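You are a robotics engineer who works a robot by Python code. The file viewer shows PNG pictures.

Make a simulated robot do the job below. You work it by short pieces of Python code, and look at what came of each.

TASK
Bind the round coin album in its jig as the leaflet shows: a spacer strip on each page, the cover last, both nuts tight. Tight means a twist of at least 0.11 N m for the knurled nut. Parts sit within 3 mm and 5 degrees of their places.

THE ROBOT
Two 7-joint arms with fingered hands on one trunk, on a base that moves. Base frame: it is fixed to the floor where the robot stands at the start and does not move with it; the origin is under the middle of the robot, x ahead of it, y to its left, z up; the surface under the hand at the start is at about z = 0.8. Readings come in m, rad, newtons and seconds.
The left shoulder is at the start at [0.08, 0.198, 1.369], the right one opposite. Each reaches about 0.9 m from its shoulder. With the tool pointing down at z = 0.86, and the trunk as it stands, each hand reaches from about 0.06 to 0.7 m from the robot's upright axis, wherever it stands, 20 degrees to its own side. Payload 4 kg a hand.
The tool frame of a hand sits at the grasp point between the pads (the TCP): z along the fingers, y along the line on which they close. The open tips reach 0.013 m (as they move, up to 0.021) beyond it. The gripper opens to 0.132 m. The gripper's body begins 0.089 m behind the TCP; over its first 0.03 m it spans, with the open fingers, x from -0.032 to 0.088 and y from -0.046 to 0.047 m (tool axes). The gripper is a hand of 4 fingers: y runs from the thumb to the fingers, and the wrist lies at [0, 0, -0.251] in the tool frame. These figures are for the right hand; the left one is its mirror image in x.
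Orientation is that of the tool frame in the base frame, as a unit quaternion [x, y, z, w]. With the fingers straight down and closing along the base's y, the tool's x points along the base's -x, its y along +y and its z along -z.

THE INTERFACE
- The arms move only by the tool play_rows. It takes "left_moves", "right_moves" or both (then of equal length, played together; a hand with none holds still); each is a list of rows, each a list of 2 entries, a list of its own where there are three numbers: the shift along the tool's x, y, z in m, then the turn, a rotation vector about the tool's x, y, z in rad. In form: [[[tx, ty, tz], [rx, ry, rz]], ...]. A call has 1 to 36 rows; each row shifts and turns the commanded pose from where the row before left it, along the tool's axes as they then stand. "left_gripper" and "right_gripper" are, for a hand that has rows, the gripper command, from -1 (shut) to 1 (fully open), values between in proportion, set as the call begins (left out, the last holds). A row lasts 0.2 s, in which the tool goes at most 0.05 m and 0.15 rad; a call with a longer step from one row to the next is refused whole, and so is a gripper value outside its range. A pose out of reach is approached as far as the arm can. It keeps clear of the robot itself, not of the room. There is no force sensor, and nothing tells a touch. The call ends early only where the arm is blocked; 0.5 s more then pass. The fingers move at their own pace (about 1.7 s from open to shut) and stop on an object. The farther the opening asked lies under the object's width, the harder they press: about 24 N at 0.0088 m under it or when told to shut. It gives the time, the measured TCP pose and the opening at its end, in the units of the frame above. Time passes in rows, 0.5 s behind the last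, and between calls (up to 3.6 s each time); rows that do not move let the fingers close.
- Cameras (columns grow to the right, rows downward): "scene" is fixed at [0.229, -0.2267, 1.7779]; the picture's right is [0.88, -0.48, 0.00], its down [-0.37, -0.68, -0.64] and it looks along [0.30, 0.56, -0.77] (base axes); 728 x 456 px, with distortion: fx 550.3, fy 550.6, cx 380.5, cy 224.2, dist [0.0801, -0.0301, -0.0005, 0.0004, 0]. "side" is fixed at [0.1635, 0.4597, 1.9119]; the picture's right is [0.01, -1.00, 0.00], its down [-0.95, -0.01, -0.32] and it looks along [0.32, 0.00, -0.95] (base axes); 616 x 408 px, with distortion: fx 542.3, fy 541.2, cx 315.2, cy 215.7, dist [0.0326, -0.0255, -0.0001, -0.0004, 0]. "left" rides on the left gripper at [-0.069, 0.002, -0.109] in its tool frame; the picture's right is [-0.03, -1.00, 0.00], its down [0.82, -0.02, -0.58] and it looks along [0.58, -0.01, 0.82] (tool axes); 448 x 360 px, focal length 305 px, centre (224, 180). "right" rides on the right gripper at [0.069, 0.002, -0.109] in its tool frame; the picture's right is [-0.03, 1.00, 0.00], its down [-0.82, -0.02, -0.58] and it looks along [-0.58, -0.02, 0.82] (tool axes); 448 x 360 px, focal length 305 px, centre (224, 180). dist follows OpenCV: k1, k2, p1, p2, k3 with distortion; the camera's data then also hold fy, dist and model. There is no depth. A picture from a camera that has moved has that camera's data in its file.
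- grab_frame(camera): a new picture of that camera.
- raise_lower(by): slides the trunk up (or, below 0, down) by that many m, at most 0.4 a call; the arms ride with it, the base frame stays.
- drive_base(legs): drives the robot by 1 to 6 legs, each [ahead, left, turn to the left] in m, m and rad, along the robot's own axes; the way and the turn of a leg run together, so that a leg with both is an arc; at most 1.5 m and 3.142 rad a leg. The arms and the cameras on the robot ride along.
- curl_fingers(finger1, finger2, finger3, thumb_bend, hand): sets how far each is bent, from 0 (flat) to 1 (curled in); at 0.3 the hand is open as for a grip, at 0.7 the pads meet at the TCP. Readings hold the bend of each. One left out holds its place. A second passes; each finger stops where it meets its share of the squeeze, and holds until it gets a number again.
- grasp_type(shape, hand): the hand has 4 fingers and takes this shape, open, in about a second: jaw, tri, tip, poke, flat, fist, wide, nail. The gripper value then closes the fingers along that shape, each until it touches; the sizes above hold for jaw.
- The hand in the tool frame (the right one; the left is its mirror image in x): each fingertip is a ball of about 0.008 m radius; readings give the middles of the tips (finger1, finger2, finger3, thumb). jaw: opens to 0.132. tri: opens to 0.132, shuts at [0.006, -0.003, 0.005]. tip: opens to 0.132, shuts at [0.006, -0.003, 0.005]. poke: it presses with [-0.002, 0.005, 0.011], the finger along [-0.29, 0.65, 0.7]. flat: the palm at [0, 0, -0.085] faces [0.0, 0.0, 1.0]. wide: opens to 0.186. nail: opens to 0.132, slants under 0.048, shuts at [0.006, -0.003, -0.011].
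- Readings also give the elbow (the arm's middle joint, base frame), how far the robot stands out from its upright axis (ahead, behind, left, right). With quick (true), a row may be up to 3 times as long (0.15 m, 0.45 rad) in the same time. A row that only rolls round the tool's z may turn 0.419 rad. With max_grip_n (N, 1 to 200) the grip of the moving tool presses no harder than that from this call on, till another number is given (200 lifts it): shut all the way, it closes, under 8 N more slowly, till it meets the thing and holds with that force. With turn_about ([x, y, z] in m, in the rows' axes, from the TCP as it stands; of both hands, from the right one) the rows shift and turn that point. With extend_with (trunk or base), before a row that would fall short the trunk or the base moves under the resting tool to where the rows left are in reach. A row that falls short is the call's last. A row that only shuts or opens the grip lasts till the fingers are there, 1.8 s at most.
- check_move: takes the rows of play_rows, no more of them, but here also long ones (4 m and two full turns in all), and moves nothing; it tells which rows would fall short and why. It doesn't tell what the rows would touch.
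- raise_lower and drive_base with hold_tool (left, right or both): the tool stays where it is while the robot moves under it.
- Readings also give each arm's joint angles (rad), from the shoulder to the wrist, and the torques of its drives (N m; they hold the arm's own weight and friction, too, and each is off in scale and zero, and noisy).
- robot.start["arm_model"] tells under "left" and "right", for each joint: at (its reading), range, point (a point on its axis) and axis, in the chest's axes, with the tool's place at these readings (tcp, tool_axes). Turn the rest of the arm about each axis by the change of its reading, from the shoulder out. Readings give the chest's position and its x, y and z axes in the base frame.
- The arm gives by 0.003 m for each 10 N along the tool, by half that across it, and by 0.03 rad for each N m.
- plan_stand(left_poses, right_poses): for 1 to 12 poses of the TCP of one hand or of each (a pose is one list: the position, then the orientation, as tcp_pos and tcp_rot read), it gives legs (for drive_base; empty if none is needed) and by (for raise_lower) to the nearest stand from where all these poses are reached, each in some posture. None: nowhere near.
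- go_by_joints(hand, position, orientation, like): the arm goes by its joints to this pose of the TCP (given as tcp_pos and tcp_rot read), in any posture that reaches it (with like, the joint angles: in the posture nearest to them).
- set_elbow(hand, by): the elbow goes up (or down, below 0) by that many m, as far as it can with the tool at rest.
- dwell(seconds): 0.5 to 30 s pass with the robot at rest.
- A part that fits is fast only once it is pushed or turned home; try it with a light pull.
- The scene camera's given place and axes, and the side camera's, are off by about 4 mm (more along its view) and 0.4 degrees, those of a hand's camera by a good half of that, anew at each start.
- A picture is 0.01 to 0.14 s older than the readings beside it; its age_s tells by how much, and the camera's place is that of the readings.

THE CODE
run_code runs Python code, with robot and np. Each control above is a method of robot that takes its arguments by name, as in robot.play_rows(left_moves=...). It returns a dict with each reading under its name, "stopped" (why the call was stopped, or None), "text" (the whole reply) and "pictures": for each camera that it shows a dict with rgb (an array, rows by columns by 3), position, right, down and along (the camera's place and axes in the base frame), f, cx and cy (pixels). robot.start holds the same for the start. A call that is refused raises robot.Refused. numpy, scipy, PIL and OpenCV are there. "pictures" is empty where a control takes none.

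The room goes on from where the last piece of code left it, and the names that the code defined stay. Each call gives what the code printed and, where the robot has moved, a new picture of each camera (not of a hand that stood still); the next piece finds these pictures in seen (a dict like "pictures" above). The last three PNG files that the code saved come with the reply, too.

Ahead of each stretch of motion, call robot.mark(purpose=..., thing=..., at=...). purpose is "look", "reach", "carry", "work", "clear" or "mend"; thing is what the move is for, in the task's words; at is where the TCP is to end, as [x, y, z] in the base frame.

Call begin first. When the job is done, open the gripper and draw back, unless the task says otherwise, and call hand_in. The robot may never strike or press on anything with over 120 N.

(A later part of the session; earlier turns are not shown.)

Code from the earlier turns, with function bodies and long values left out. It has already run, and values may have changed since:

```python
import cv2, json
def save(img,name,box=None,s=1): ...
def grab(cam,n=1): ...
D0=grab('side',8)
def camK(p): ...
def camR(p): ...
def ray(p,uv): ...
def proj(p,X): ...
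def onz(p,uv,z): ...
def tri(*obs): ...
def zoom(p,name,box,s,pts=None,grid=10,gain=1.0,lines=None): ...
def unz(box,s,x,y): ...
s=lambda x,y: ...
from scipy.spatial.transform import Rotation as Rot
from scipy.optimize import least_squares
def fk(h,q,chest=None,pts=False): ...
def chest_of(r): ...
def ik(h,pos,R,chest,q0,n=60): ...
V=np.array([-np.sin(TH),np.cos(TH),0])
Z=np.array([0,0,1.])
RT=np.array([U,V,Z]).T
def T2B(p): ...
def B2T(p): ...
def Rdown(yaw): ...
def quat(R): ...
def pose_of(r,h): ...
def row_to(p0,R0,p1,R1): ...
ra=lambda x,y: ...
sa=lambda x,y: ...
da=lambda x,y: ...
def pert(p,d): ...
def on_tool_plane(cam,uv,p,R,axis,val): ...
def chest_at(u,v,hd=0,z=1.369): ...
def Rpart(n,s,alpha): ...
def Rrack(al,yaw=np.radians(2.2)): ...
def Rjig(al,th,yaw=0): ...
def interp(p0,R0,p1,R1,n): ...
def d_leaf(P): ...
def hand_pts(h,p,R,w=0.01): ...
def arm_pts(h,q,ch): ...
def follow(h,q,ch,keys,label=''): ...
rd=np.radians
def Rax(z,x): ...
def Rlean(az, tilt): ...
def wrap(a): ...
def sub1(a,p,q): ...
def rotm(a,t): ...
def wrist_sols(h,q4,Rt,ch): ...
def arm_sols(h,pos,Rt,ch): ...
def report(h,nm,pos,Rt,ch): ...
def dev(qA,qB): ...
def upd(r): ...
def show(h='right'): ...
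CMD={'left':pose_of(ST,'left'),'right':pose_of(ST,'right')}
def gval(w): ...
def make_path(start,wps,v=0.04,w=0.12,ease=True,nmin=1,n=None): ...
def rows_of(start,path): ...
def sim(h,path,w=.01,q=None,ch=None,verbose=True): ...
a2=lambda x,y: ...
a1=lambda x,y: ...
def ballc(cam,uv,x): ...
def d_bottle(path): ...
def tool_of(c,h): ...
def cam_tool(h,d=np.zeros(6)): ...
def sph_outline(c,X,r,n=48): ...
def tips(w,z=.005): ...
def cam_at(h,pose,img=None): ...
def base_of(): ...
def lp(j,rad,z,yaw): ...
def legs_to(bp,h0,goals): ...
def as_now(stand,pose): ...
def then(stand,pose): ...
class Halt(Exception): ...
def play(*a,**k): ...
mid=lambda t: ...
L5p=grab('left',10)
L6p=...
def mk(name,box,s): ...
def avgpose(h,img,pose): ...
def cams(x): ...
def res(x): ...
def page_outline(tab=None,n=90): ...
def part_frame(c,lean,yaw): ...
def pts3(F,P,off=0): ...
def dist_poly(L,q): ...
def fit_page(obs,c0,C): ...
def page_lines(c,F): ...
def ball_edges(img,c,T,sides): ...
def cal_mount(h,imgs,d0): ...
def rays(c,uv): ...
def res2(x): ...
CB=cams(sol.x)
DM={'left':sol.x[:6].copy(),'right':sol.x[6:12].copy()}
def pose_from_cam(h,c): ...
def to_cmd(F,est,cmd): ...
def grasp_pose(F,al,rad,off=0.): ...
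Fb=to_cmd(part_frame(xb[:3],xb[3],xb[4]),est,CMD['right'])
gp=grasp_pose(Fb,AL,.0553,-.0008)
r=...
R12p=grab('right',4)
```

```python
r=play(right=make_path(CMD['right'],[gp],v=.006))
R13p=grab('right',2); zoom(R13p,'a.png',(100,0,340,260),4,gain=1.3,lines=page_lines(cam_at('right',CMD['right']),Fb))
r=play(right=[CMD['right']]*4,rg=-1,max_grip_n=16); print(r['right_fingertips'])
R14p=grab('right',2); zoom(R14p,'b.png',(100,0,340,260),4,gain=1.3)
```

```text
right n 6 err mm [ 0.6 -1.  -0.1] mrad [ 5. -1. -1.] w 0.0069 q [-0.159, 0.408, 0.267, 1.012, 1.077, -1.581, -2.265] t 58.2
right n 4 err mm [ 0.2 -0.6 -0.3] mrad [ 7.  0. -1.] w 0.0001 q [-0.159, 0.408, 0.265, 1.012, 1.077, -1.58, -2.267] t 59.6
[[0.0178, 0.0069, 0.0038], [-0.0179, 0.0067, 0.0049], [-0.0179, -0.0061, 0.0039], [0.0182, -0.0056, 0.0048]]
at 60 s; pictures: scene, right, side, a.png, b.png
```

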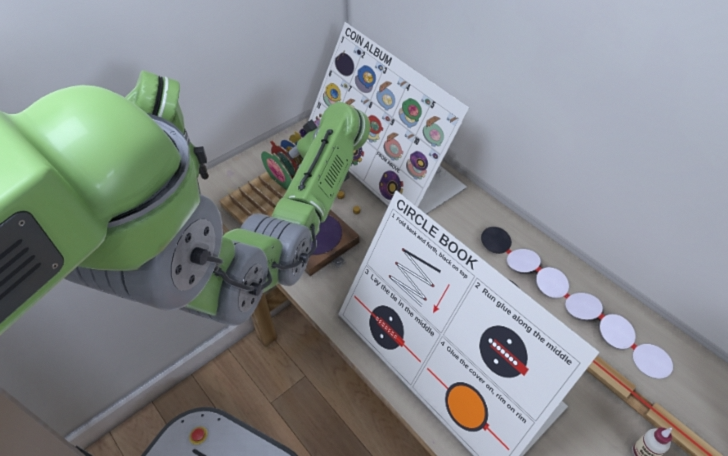

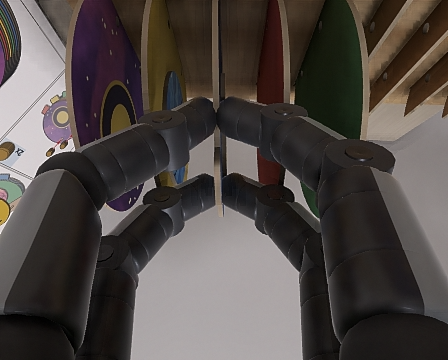

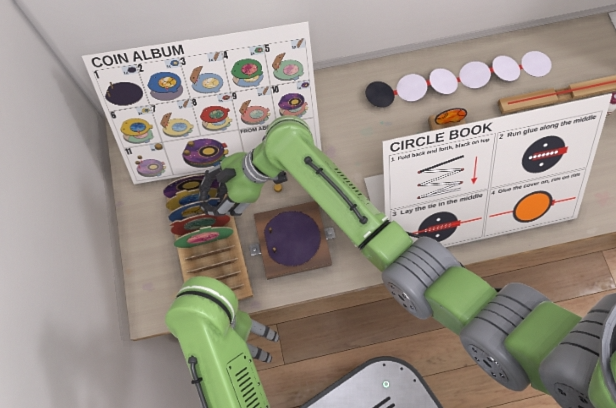

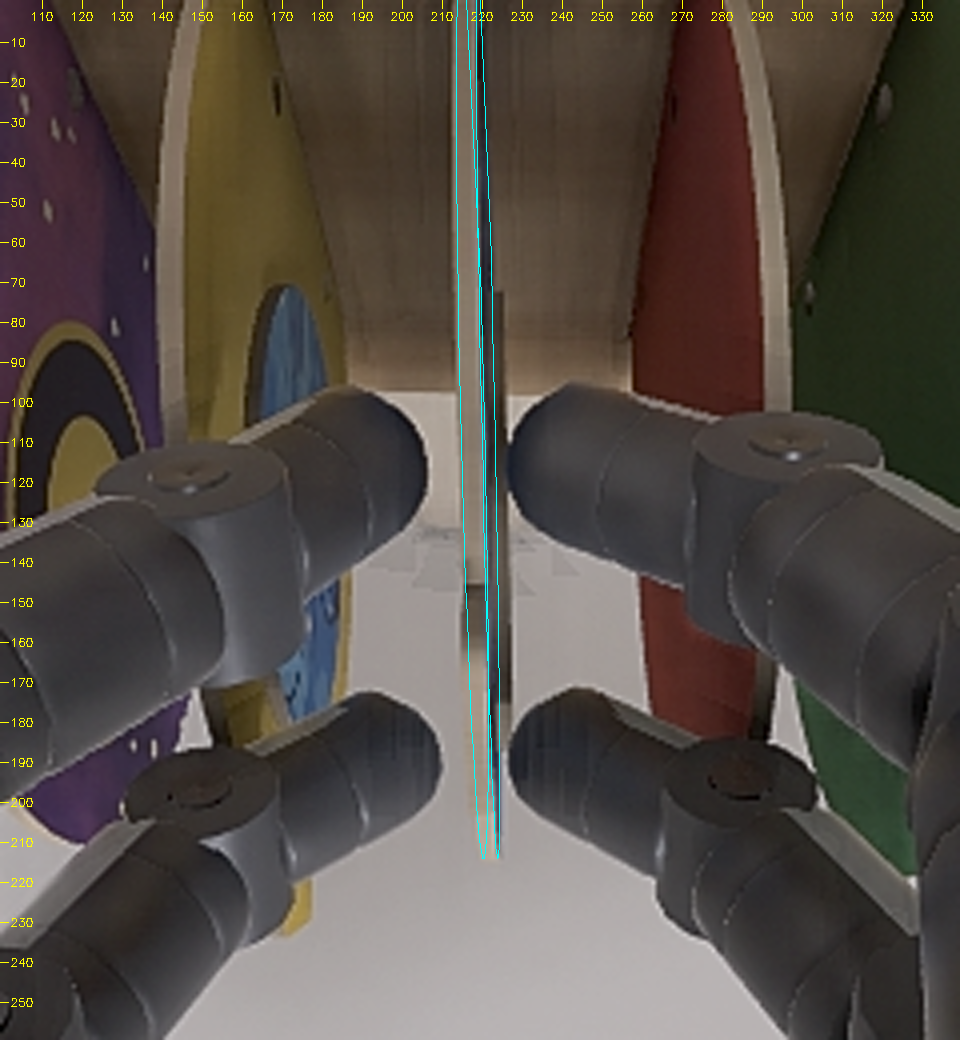

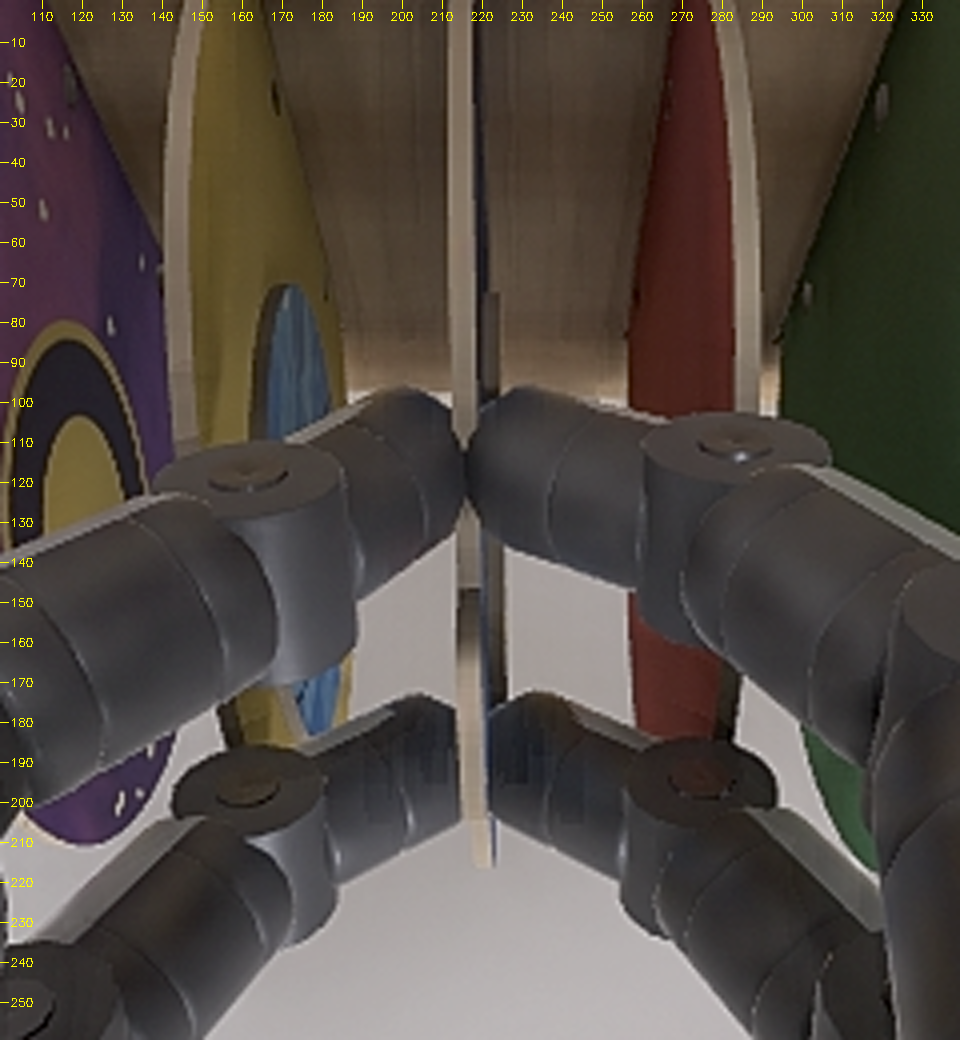

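```python
HB=.0398; SP=.0535; HA=.0219
PN=T2B([.5651,.4226,.8545]); PF=T2B([.6089,.4222,.8545]); HC=(PN+PF)/2
JYAW=np.arctan2(B2T(PF-PN)[1],B2T(PF-PN)[0]); print(np.degrees(JYAW))
def in_tool(F,pose): return pose[1].T@(F[0]-pose[0]),pose[1].T@F[1]
def in_world(Ft,pose): return pose[0]+pose[1]@Ft[0],pose[1]@Ft[1]
def tool_for(Ft,F): R=F[1]@Ft[1].T; return F[0]-R@Ft[0],R
def jig_frame(th,dz,roll=0.,dxy=(0,0)):
    """part frame with the middle of its holes dz over the post tips, spine tilted down by th"""
    Rz=rotm(Z,JYAW); n=Rz@[0,np.sin(th),np.cos(th)]; s=Rz@[0,np.cos(th),-np.sin(th)]
    M=RT@np.array([np.cross(n,s),n,s]).T; M=rotm(V,roll)@M
    return HC+dz*Z+T2B([dxy[0],dxy[1],0])-HB*M[:,2],M
def finger_pts(pose,w):
    p,R=pose; y=w/2+.008; out=[];rad=[]
    for x in(-.018,.018):
        for sy in(-1,1):
            J=[(y,.005,.008),(.017+y*.93,-.0105,.0095),(.035+y*.62,-.042,.0105),(.033,-.088,.0115)]
            for (y0,z0,r0),(y1,z1,r1) in zip(J[:-1],J[1:]):
                for t in np.linspace(0,1,5): out.append([x,sy*(y0+(y1-y0)*t),z0+(z1-z0)*t]);rad.append(r0+(r1-r0)*t)
    return np.array(out)@R.T+p,np.array(rad)
def d_jig(pose,w,stack=0.):
    P,r_=finger_pts(pose,w); P=B2T(P)
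    d1=np.linalg.norm(np.maximum(np.abs(P-[.5874,.381,.8125])-[.07,.07,.0125],0),axis=1)-r_
    rr=np.maximum(np.linalg.norm(P[:,:2]-[.587,.3826],axis=1)-.061,0); d2=np.hypot(rr,np.maximum(P[:,2]-.827-stack,0))-r_
    return min(d1.min(),d2.min())
Fb[0][:]=Fb[0]
Ft=in_tool(Fb,CMD['right']); Ft=(Ft[0]*[1,0,1],Ft[1]); print(Ft)
for th in(10,14,18):
    print(th,[round(d_jig(tool_for(Ft,jig_frame(rd(th),dz)),w),4) for dz,w in((-.006,0),(-.006,.012),(-.010,.012))])
def page_clear(path,Ft,others):
    m=9
    for pose in path:
        P=B2T(pts3(in_world(Ft,pose),page_outline(n=30)))
        for u in others:
            rr=np.maximum(np.hypot(P[:,1]-.554,P[:,2]-.866)-.068,0); m=min(m,np.hypot(rr,P[:,0]-u).min())
    return m
hov=tool_for(Ft,jig_frame(rd(14),.008)); g0=CMD['right']
def slerp(Ra,Rb,t): return Ra@Rot.from_rotvec(t*Rot.from_matrix(Ra.T@Rb).as_rotvec()).as_matrix()
def page_path(g0,Ft,hov):
    F0=in_world(Ft,g0); up=-F0[1][:,2]; a=F0[1][:,0]; c0=F0[0]; c1=in_world(Ft,hov)[0]
    def at(c,t): R=slerp(g0[1],hov[1],t); return c-R@Ft[0],R
    p1=make_path(g0,[(g0[0]+.018*up,g0[1])],v=.006,ease=False)
    c2=c0+.075*up+.10*a
    c3=T2B([.5*(B2T(c2)[0]+.587)-.012,.405,.94])
    p2=make_path(p1[-1],[at(c0+.05*up+.04*a,0),at(c2,0.03),at(c3,.5),at(c1+[0,0,.025],.92),at(c1,1)],v=.03,w=.125)
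    return p1+p2
pa=page_path(g0,Ft,hov); sim('right',pa); print(page_clear(pa,Ft,[.616,.646,.702,.73]),min(B2T(pts3(in_world(Ft,p),page_outline()))[:,2].min() for p in pa[8:]))
print(robot.check_move(right_moves=rows_of(CMD['right'],pa))['text'].split('\n')[0])
```

```text
-0.5232345821841763
(array([-0.    ,  0.    ,  0.0573]), array([[ 0.766 ,  0.    ,  0.6428],
       [-0.    ,  1.    , -0.    ],
       [-0.6428, -0.    ,  0.766 ]]))
10 [np.float64(-0.0039), np.float64(-0.0068), np.float64(-0.01)]
14 [np.float64(0.0026), np.float64(-0.0012), np.float64(-0.0045)]
18 [np.float64(0.0094), np.float64(0.0058), np.float64(0.002)]
right rows 25 ik err 0.0001 leaflet clr -0.004 q end [ 0.07 -0.59  0.28  1.57  1.87 -0.67 -1.83] qmin [-0.17 -0.6   0.27  1.    1.07 -1.98 -2.26] qmax [ 0.3   0.42  0.53  1.63  1.87 -0.67 -1.67]
0.023906754101327587 0.8591856700302846
every row is in reach
at 60 s; pictures: scene, side
```

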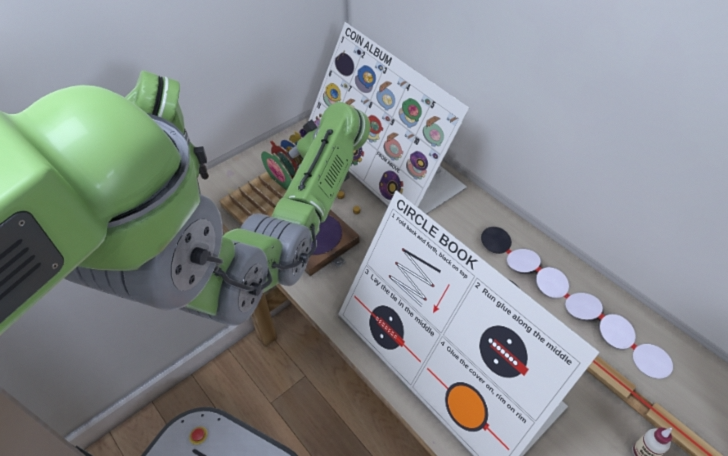

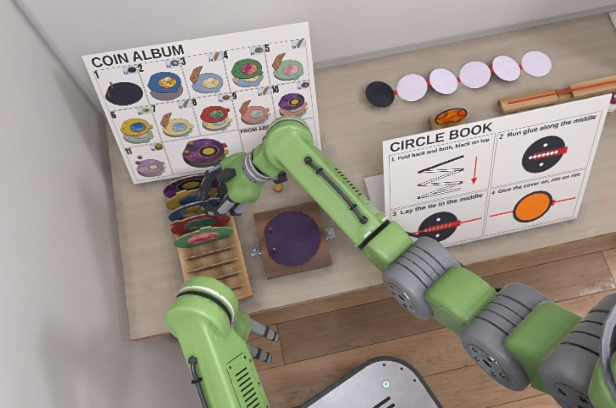

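```python
from scipy.optimize import minimize
RACK={'green':.616,'red':.646,'yellow':.702,'cover':.731}   # pages still standing
SPC=[.5086,.5366,.5646,.593]
def d_pages(Pt):
    if not RACK: return np.full(len(Pt),9.)
    rr=np.maximum(np.hypot(Pt[:,1]-.554,Pt[:,2]-.866)-.069,0)
    return np.min([np.hypot(rr,Pt[:,0]-u) for u in RACK.values()],0)
def d_box(Pt,c,hs): return np.linalg.norm(np.maximum(np.abs(Pt-c)-hs,0),axis=1)
def d_low(Pt): return np.minimum(d_box(Pt,[.617,.555,.81],[.137,.07,.029]),np.minimum(d_box(Pt,[.587,.381,.82],[.071,.071,.025]),d_box(Pt,[.587,.4224,.83],[.025,.003,.0245])))
HP,HR=hand_pts('right',np.zeros(3),np.eye(3),.01)
def opt_path(start,goal,part=None,d0=None,d1=None,N=22,mL=.045,mP=.018,mLow=.012,lefthand=True):
    """Bezier for the TCP and slerp with a bend for the turn; part: points in the tool frame"""
    rv=Rot.from_matrix(start[1].T@goal[1]).as_rotvec(); t=np.linspace(0,1,N+1)
    from math import comb
    B=np.array([comb(4,k)*t**k*(1-t)**(4-k) for k in range(5)]).T
    LP,LR=hand_pts('left',*CMD['left'],.132)
    def poses(x):
        P=B@np.array([start[0],*(start[0]+np.outer([.25,.5,.75],goal[0]-start[0])+x[:9].reshape(3,3)),goal[0]])
        W_=B@np.array([np.zeros(3),*(np.outer([.25,.5,.75],rv)+x[9:].reshape(3,3)*4),rv])
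        return P,start[1]@Rot.from_rotvec(W_).as_matrix()
    def clear(P,R):
        H=np.einsum('nij,kj->nki',R,HP)+P[:,None]; n,k,_=H.shape; Hf=H.reshape(-1,3); Ht=B2T(Hf)
        out=[(d_leaf(Hf).reshape(n,k)-HR).min(1),(d_pages(Ht).reshape(n,k)-HR).min(1),(d_low(Ht).reshape(n,k)-HR).min(1),
             (np.linalg.norm(H[:,:,None]-LP[None,None],axis=3)-HR[None,:,None]-LR).min((1,2))]
        if part is not None:
            Q=np.einsum('nij,kj->nki',R,part)+P[:,None]; Qt=B2T(Q.reshape(-1,3))
            out[1]=np.minimum(out[1],d_pages(Qt).reshape(n,-1).min(1)); out[2]=np.minimum(out[2],d_low(Qt).reshape(n,-1).min(1))
        return np.array(out)
    c0=clear(*poses(np.zeros(18))); m=np.array([mL,mP,mLow,.04])[:,None]
    need=np.minimum(m,np.minimum(c0[:,:1]+.06*t,c0[:,-1:]+.06*(1-t)))
    def r_(x):
        P,R=poses(x); Wr=P-.251*R[:,:,2]
        return np.r_[np.diff(P,axis=0).ravel()*4,np.diff(Wr,axis=0).ravel()*3,np.diff(R[:,:,0],axis=0).ravel()*.6,np.diff(P,2,axis=0).ravel()*10,(np.maximum(need-clear(P,R),0)*60).ravel()]
    best=None
    for xi in(np.zeros(18),np.r_[np.tile([0,0,.06],3),np.zeros(9)]):
        s=least_squares(r_,xi,x_scale=.02,max_nfev=40)
        if best is None or s.cost<best.cost: best=s
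    P,R=poses(best.x); print('short of wanted clearance',np.round((need-clear(P,R)).max(1),4),'min',np.round(clear(P,R).min(1),3))
    return list(zip(P[1:],R[1:]))
F0=in_world(Ft,g0); up=-F0[1][:,2]
hov=tool_for(Ft,jig_frame(rd(16),.008))
ppts=pts3(Ft,page_outline(n=24))
p1=make_path(g0,[(g0[0]+.02*up,g0[1]),(g0[0]+.04*up+.02*F0[1][:,0],g0[1])],v=.008,ease=False)
wp=opt_path(p1[-1],hov,ppts)
pa=p1+make_path(p1[-1],wp,v=.03,w=.125); sim('right',pa)
print(np.round(B2T([in_world(Ft,p)[0] for p in pa[4::2]]),3))
print(robot.check_move(right_moves=rows_of(CMD['right'],pa))['text'].split('\n')[0])
```

```text
short of wanted clearance [-0.0022  0.0002  0.0001 -0.0942] min [0.047 0.018 0.001 0.134]
right rows 25 ik err 0.0001 leaflet clr 0.047 q end [ 0.06 -0.53  0.16  1.68  1.75 -0.63 -1.75] qmin [-0.17 -0.54  0.16  1.01  1.01 -1.74 -2.25] qmax [ 0.08  0.41  0.49  1.72  1.75 -0.63 -1.43]
[[0.673 0.55  0.896]
 [0.673 0.536 0.905]
 [0.668 0.507 0.909]
 [0.66  0.475 0.915]
 [0.652 0.451 0.917]
 [0.644 0.434 0.917]
 [0.635 0.422 0.913]
 [0.626 0.413 0.907]
 [0.614 0.406 0.896]
 [0.6   0.396 0.884]
 [0.587 0.384 0.873]]
every row is in reach
at 60 s; pictures: scene, side
```

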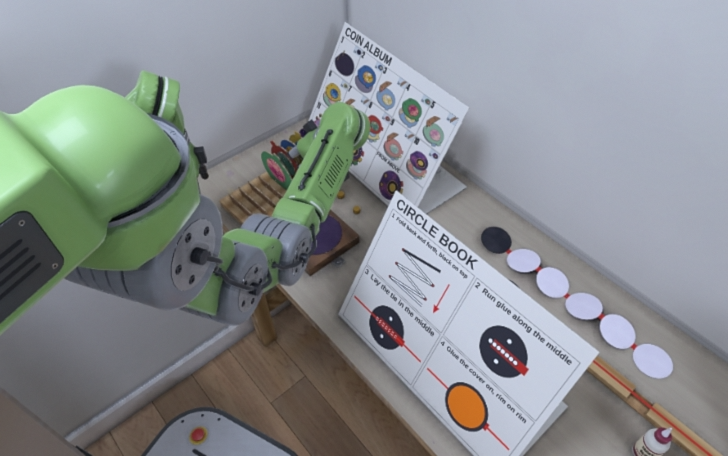

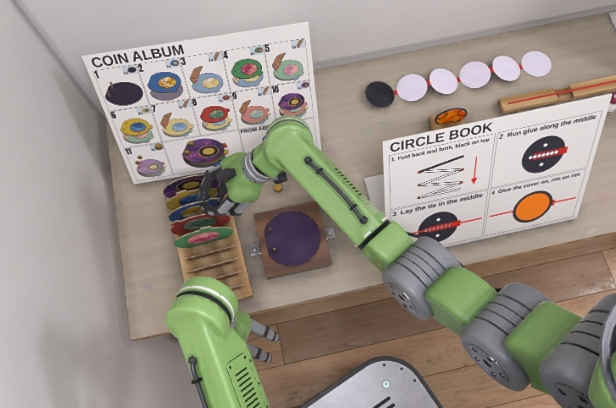

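```python
hov=tool_for(Ft,jig_frame(rd(16),.016))
robot.mark(purpose='carry',thing='blue page',at=hov[0].tolist())
r=play(right=p1); print(r['right_fingertips'])
R15p=grab('right',2); zoom(R15p,'a.png',(100,0,340,260),4,gain=1.3,lines=page_lines(cam_tool('right',DM['right']),Ft))
```

```text
right n 7 err mm [ 0.9 -1.   0.7] mrad [ 7. -2. -2.] w 0.0001 q [-0.126, 0.333, 0.372, 1.11, 1.141, -1.742, -2.15] t 61.4
[[0.0178, 0.0069, 0.0038], [-0.0182, 0.0055, 0.0055], [-0.0174, -0.0066, 0.0045], [0.0182, -0.0056, 0.0048]]
at 61 s; pictures: scene, right, side, a.png
```

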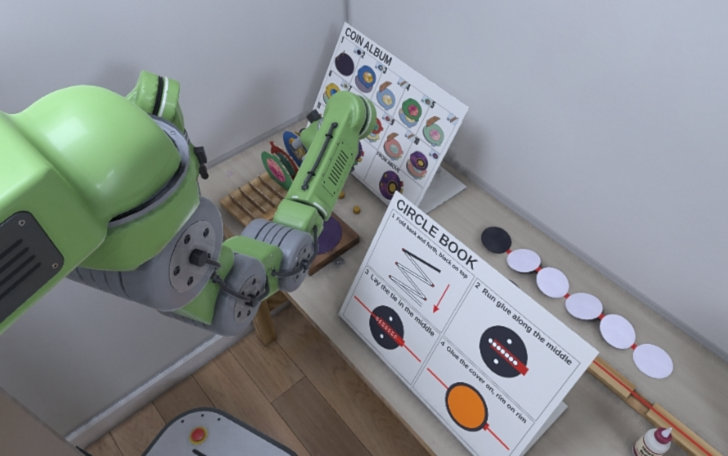

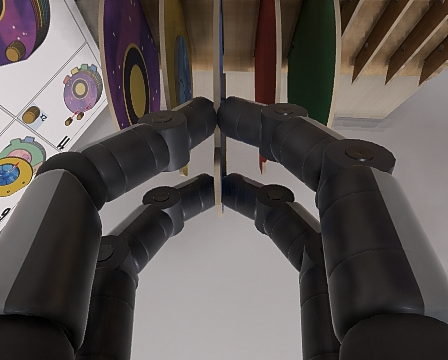

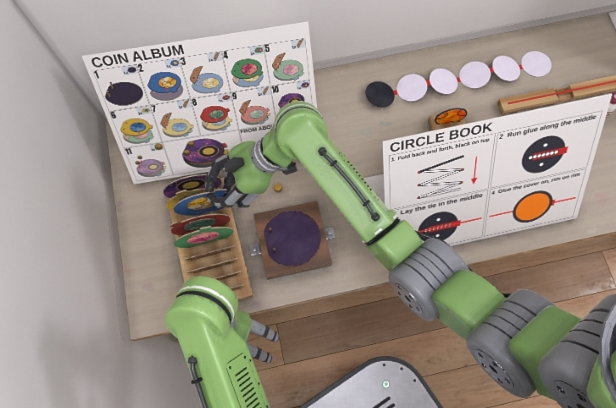

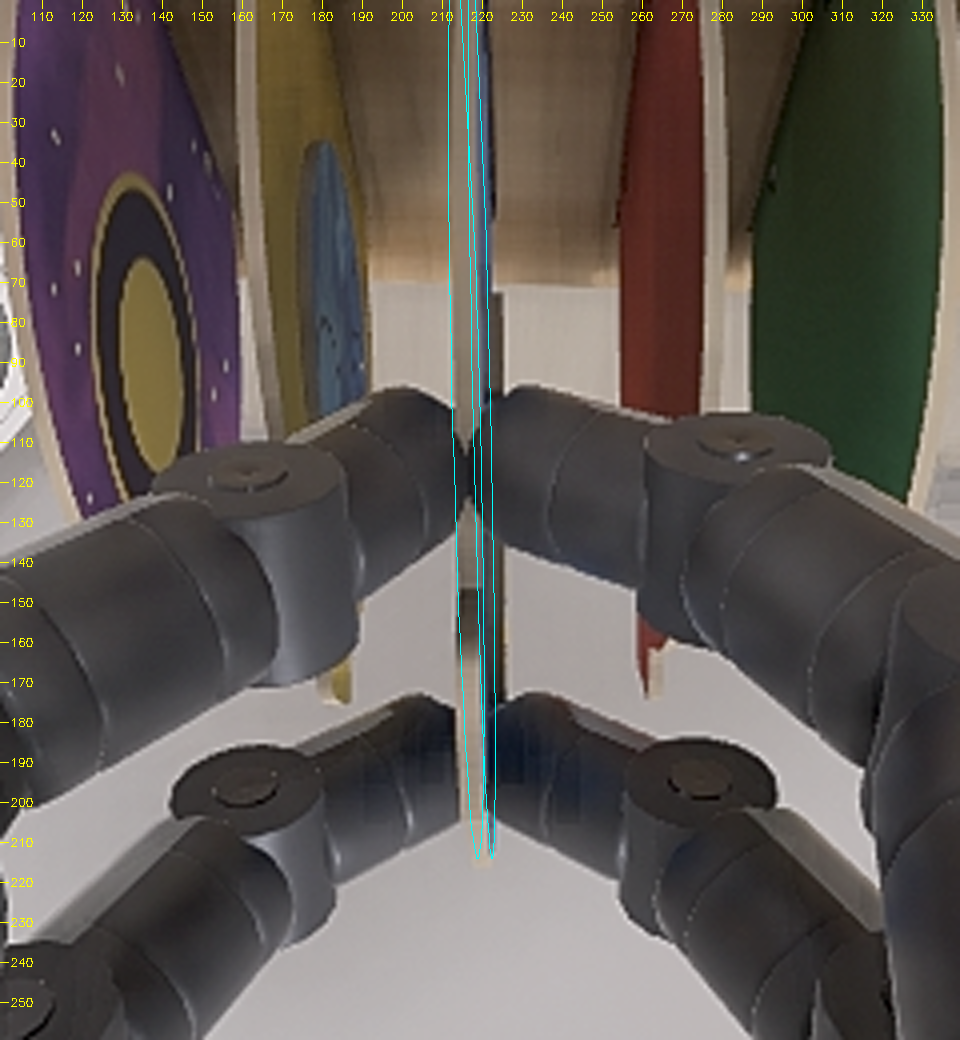

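```python
wp=opt_path(CMD['right'],hov,ppts,mLow=.02)
pa=make_path(CMD['right'],wp,v=.03,w=.125); _,cl,_=sim('right',pa)
txt=robot.check_move(right_moves=rows_of(CMD['right'],pa))['text'].split('\n')[0]; print(txt)
if cl>.035 and 'every' in txt:
    r=play(right=pa+[pa[-1]]); print(r['right_fingertips'])
    R16p=grab('right',4); L8p=grab('left',10)
    cr=cam_at('right',CMD['right'])
    zoom(R16p,'a.png',(100,0,340,260),4,gain=1.3,lines=page_lines(cam_tool('right',DM['right']),Ft),pts=proj(cr,[PN,PF]))
    zoom(L8p,'b.png',(120,220,290,360),7,gain=1.6)
```

```text
short of wanted clearance [-0.0028  0.0002  0.0001 -0.0931] min [0.048 0.018 0.008 0.133]
right rows 19 ik err 0.0001 leaflet clr 0.048 q end [ 0.06 -0.56  0.2   1.69  1.72 -0.63 -1.71] qmin [-0.12 -0.56  0.2   1.16  1.   -1.74 -2.09] qmax [ 0.11  0.28  0.55  1.72  1.72 -0.63 -1.36]
every row is in reach
right n 20 err mm [ 0.6 -0.8  0.5] mrad [ 5.  1. -4.] w 0.0001 q [0.068, -0.571, 0.204, 1.703, 1.717, -0.642, -1.695] t 65.9
[[0.0178, 0.0069, 0.0038], [-0.0177, 0.0056, 0.0039], [-0.0184, -0.0067, 0.0047], [0.0182, -0.0056, 0.0048]]
at 66 s; pictures: scene, right, side, a.png, b.png
```

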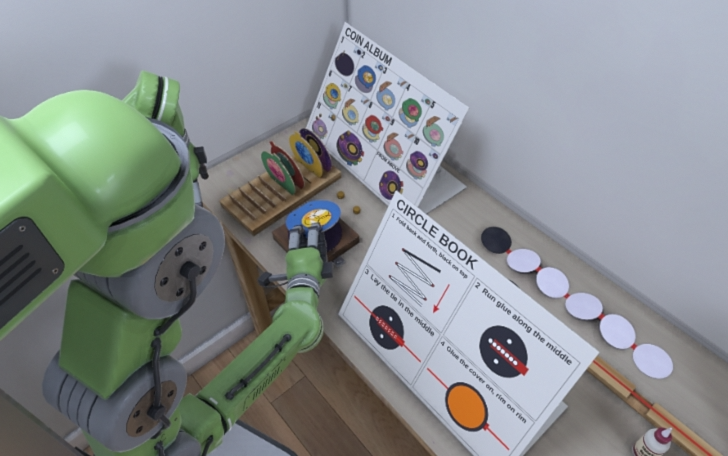

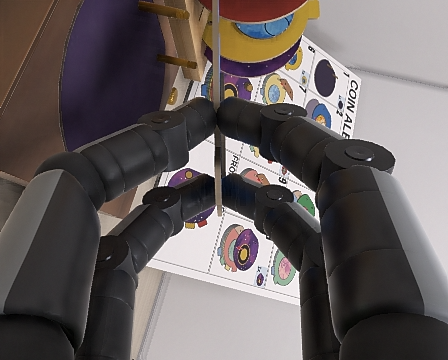

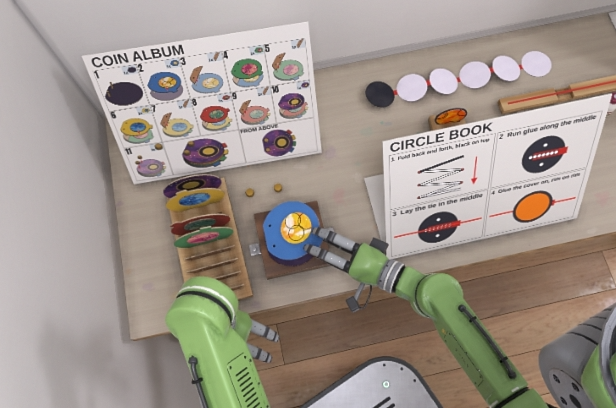

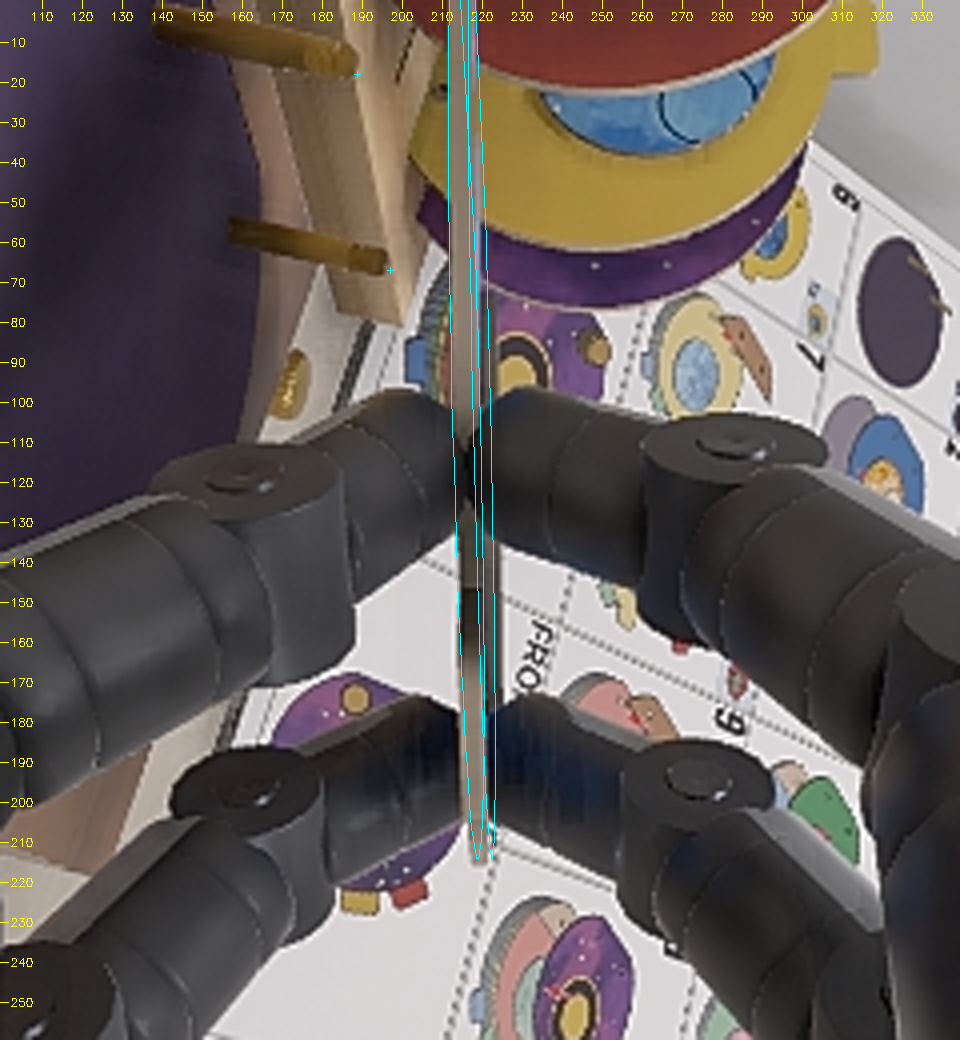

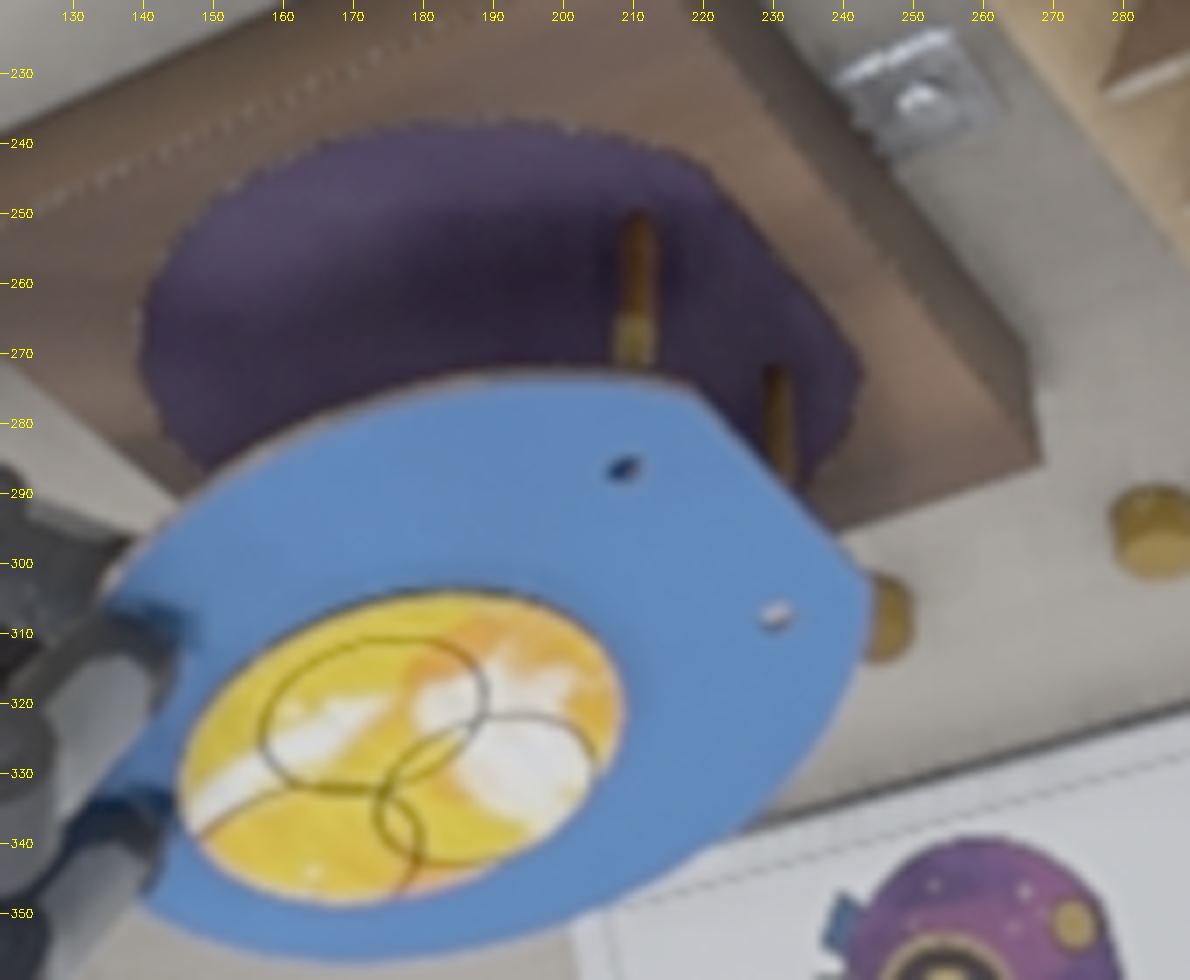

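```python
R16p=grab('right',12); L8p=grab('left',24); D8=grab('side',16); S8=grab('scene',12)
zoom(R16p,'a.png',(130,0,230,80),13,gain=1.6,grid=5)
zoom(L8p,'b.png',(195,245,250,320),15,gain=1.5,grid=5)
zoom(D8,'c.png',(250,195,335,280),12,gain=1.2,grid=5)
```

```text
at 66 s; pictures: a.png, b.png, c.png
```

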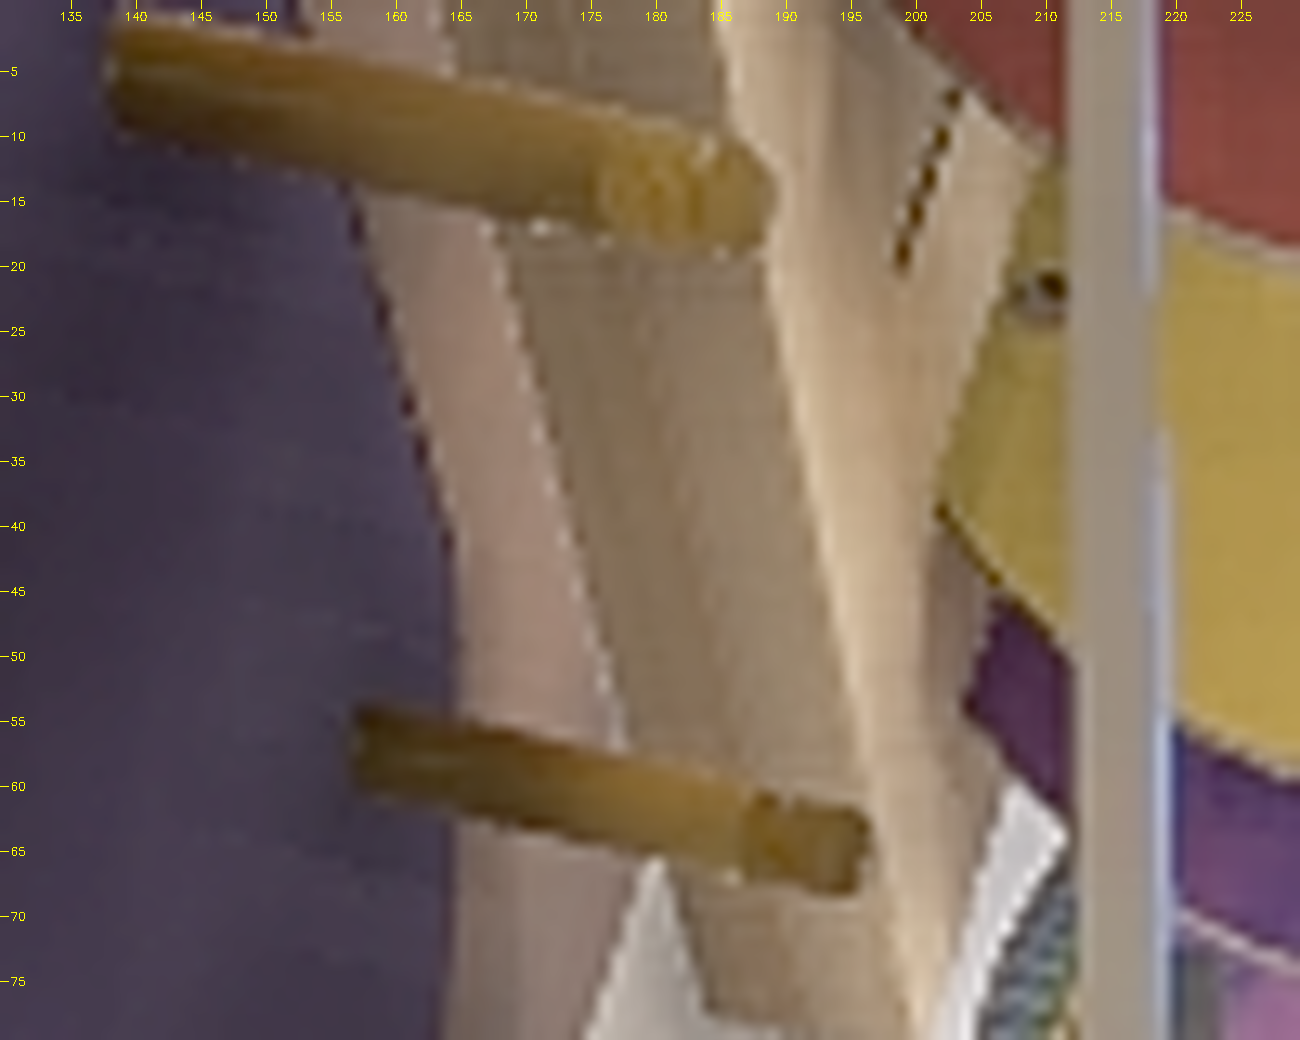

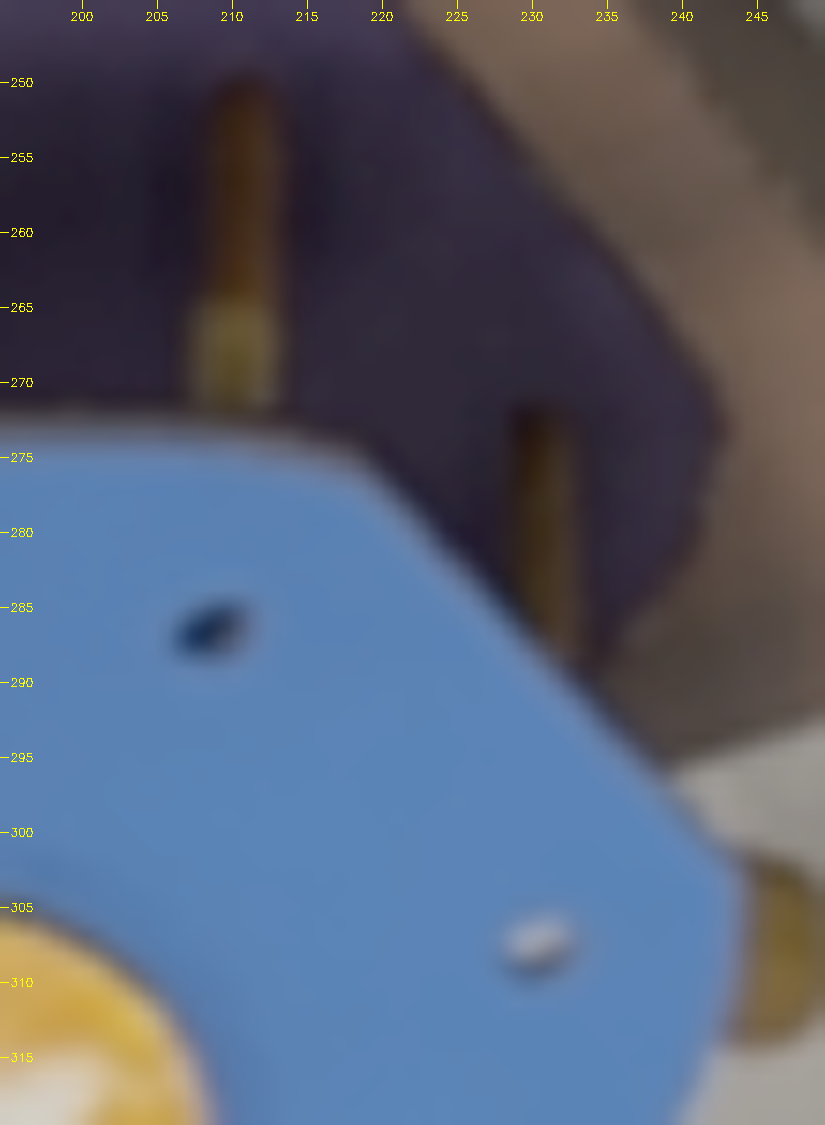

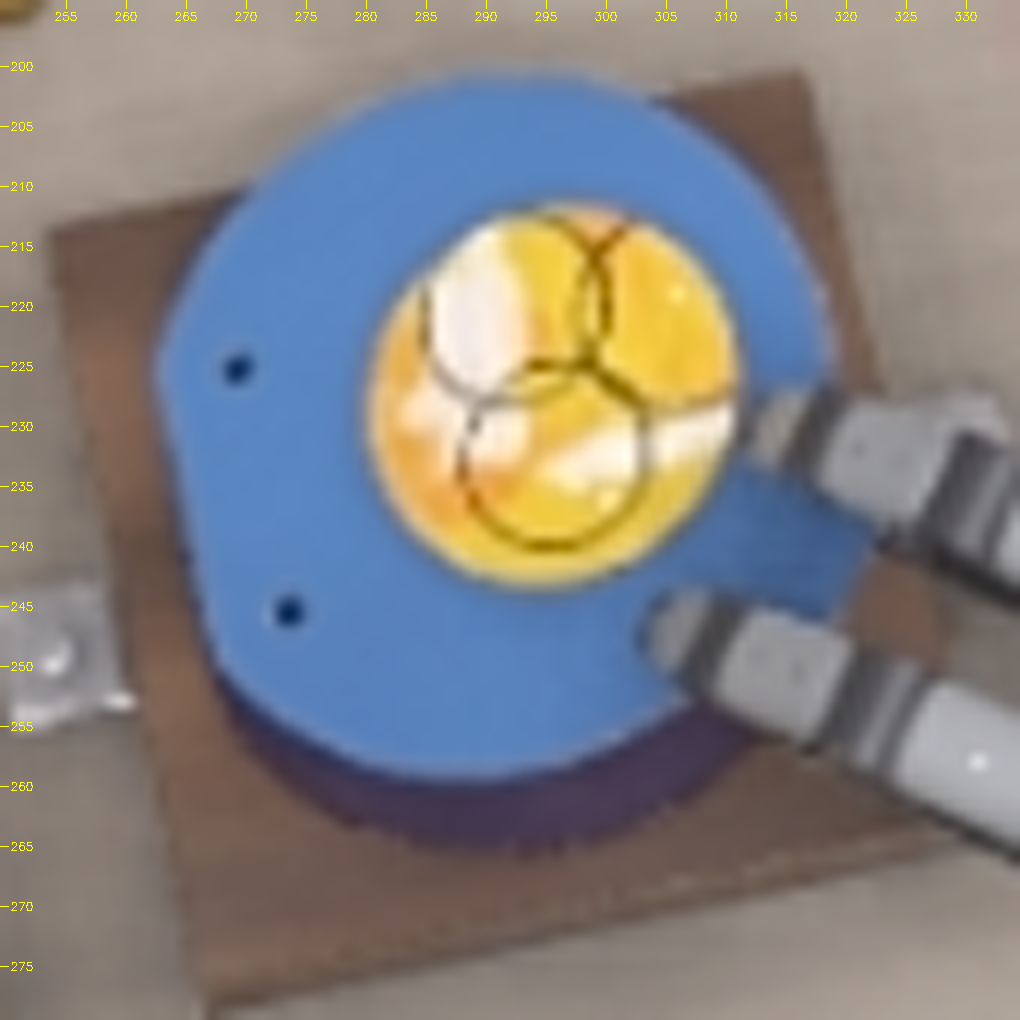

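```python
from scipy.ndimage import map_coordinates, gaussian_filter
def register(ref,img,boxes):
    a=cv2.GaussianBlur(ref['avg'].mean(2).astype(np.float32),(0,0),.8); b=cv2.GaussianBlur(img['avg'].mean(2).astype(np.float32),(0,0),.8); out=[]
    for x0_,y0_,x1_,y1_ in boxes:
        yy,xx=np.mgrid[y0_:y1_,x0_:x1_]; hp=lambda m:(lambda q:q/np.sqrt((q*q).mean()))(m-gaussian_filter(m,4))
        A=hp(np.log(a[y0_:y1_,x0_:x1_]+10))
        f=lambda d:(hp(np.log(map_coordinates(b,(yy+d[1],xx+d[0]),order=3)+10))-A).ravel()
        st=min(([i,j] for i in range(-3,4) for j in range(-3,4)),key=lambda d:(f(d)**2).sum())
        s=least_squares(f,np.array(st,float)+.01,loss='soft_l1',f_scale=.5,diff_step=None,x_scale=1); out.append(np.r_[s.x,np.sqrt((s.fun**2).mean())])
    return np.array(out)
LBOX=[(195,190,235,222),(215,155,245,190),(232,218,265,248),(250,260,275,295),(100,232,130,268)]
print(register(L5p,L8p,LBOX)); print(register(L5p,L6p,LBOX))
def blob(img,uv,r=4.,mode='chroma',ring=(5,7)):
    A=img['avg']; uv=np.array(uv,float)
    for it in range(4):
        x0_,y0_=int(round(uv[0]))-9,int(round(uv[1]))-9; yy,xx=np.mgrid[y0_:y0_+19,x0_:x0_+19]; P=A[y0_:y0_+19,x0_:x0_+19]; d=np.hypot(xx-uv[0],yy-uv[1])
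        bg=np.median(P[(d>=ring[0])&(d<=ring[1])],0)
        if mode=='chroma': ch=bg-bg.mean(); al=1-(P@ch)/(bg@ch)
        elif mode=='dark': al=1-P.mean(2)/bg.mean()
        elif mode=='gold': g=P[...,0]+P[...,1]-2*P[...,2]; al=(g-(bg[0]+bg[1]-2*bg[2]))/100
        else: al=np.linalg.norm(P-bg,axis=2)/100
        w=np.clip(al-.15*al[d<=r].max(),0,None)*np.clip(r+.5-d,0,1); uv=np.array([(w*xx).sum(),(w*yy).sum()])/w.sum()
    return uv,float((al*np.clip(r+.5-d,0,1)).sum())
for uv in((209,286.6),(230.4,307.8)): print('L hole',blob(L8p,uv),blob(L8p,uv,mode='any'))
for uv in((273.6,245.6),(269.3,225.2)): print('D hole',blob(D8,uv,2.5,'dark',(3.5,4.5)),blob(D8,uv,2.5,'chroma',(3.5,4.5)))
for uv in((273.7,248.6),(269.7,228.6)): print('D post',blob(D0,uv,2.5,'gold',(3.5,4.5)))
def post_lines(c,P,r=.002,h=.028):
    o=[];t=np.linspace(0,2*np.pi,24)
    for z,rr in((0,r*.65),(-.001,r),(-h,r)): o.append(proj(c,P+np.c_[rr*np.cos(t),rr*np.sin(t),z+0*t]))
    side=np.cross(P-c['position'],Z);side/=np.linalg.norm(side)
    for sg in(-1,1): o.append(proj(c,[P+sg*r*side-[0,0,.001],P+sg*r*side-[0,0,h]]))
    return o
zoom(L5p,'a.png',(195,240,245,302),16,gain=1.5,grid=5,lines=post_lines(CB['L5'],PN)+post_lines(CB['L5'],PF))
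zoom(D0,'b.png',(258,218,288,258),24,gain=1.3,grid=5,lines=post_lines(CB['D'],PN)+post_lines(CB['D'],PF))
zoom(R16p,'c.png',(130,0,230,80),11,gain=1.6,grid=5,lines=post_lines(cr,PN)+post_lines(cr,PF))
```

```text
[[ 1.4773 -1.8345  0.1573]
 [ 2.0526 -2.5357  0.1785]
 [ 1.8416 -1.5365  0.2942]
 [ 1.8064 -1.0831  0.1221]
 [ 0.8375 -1.2275  0.3259]]
[[ 1.3205 -1.8914  0.156 ]
 [ 1.6763 -2.5861  0.1782]
 [ 1.5082 -1.5529  0.2713]
 [ 1.6259 -1.0631  0.1826]
 [ 0.5247 -1.1812  0.0873]]
L hole (array([209.0936, 286.6313]), 11.633801185109228) (array([208.6692, 286.5763]), 17.64620635580972)
L hole (array([230.7227, 307.7161]), 13.78013142732078) (array([230.5714, 307.8656]), 12.154447892064313)
D hole (array([273.6789, 245.5213]), 3.0412787213118992) (array([273.4395, 245.4238]), 3.430240093270798)
D hole (array([269.3782, 225.2911]), 2.9133801438891167) (array([269.0926, 225.0776]), 3.2816512876179234)
D post (array([273.8516, 248.8633]), 11.765648781938776)
D post (array([269.7089, 228.8518]), 9.566255876449137)
at 66 s; pictures: a.png, b.png, c.png
```

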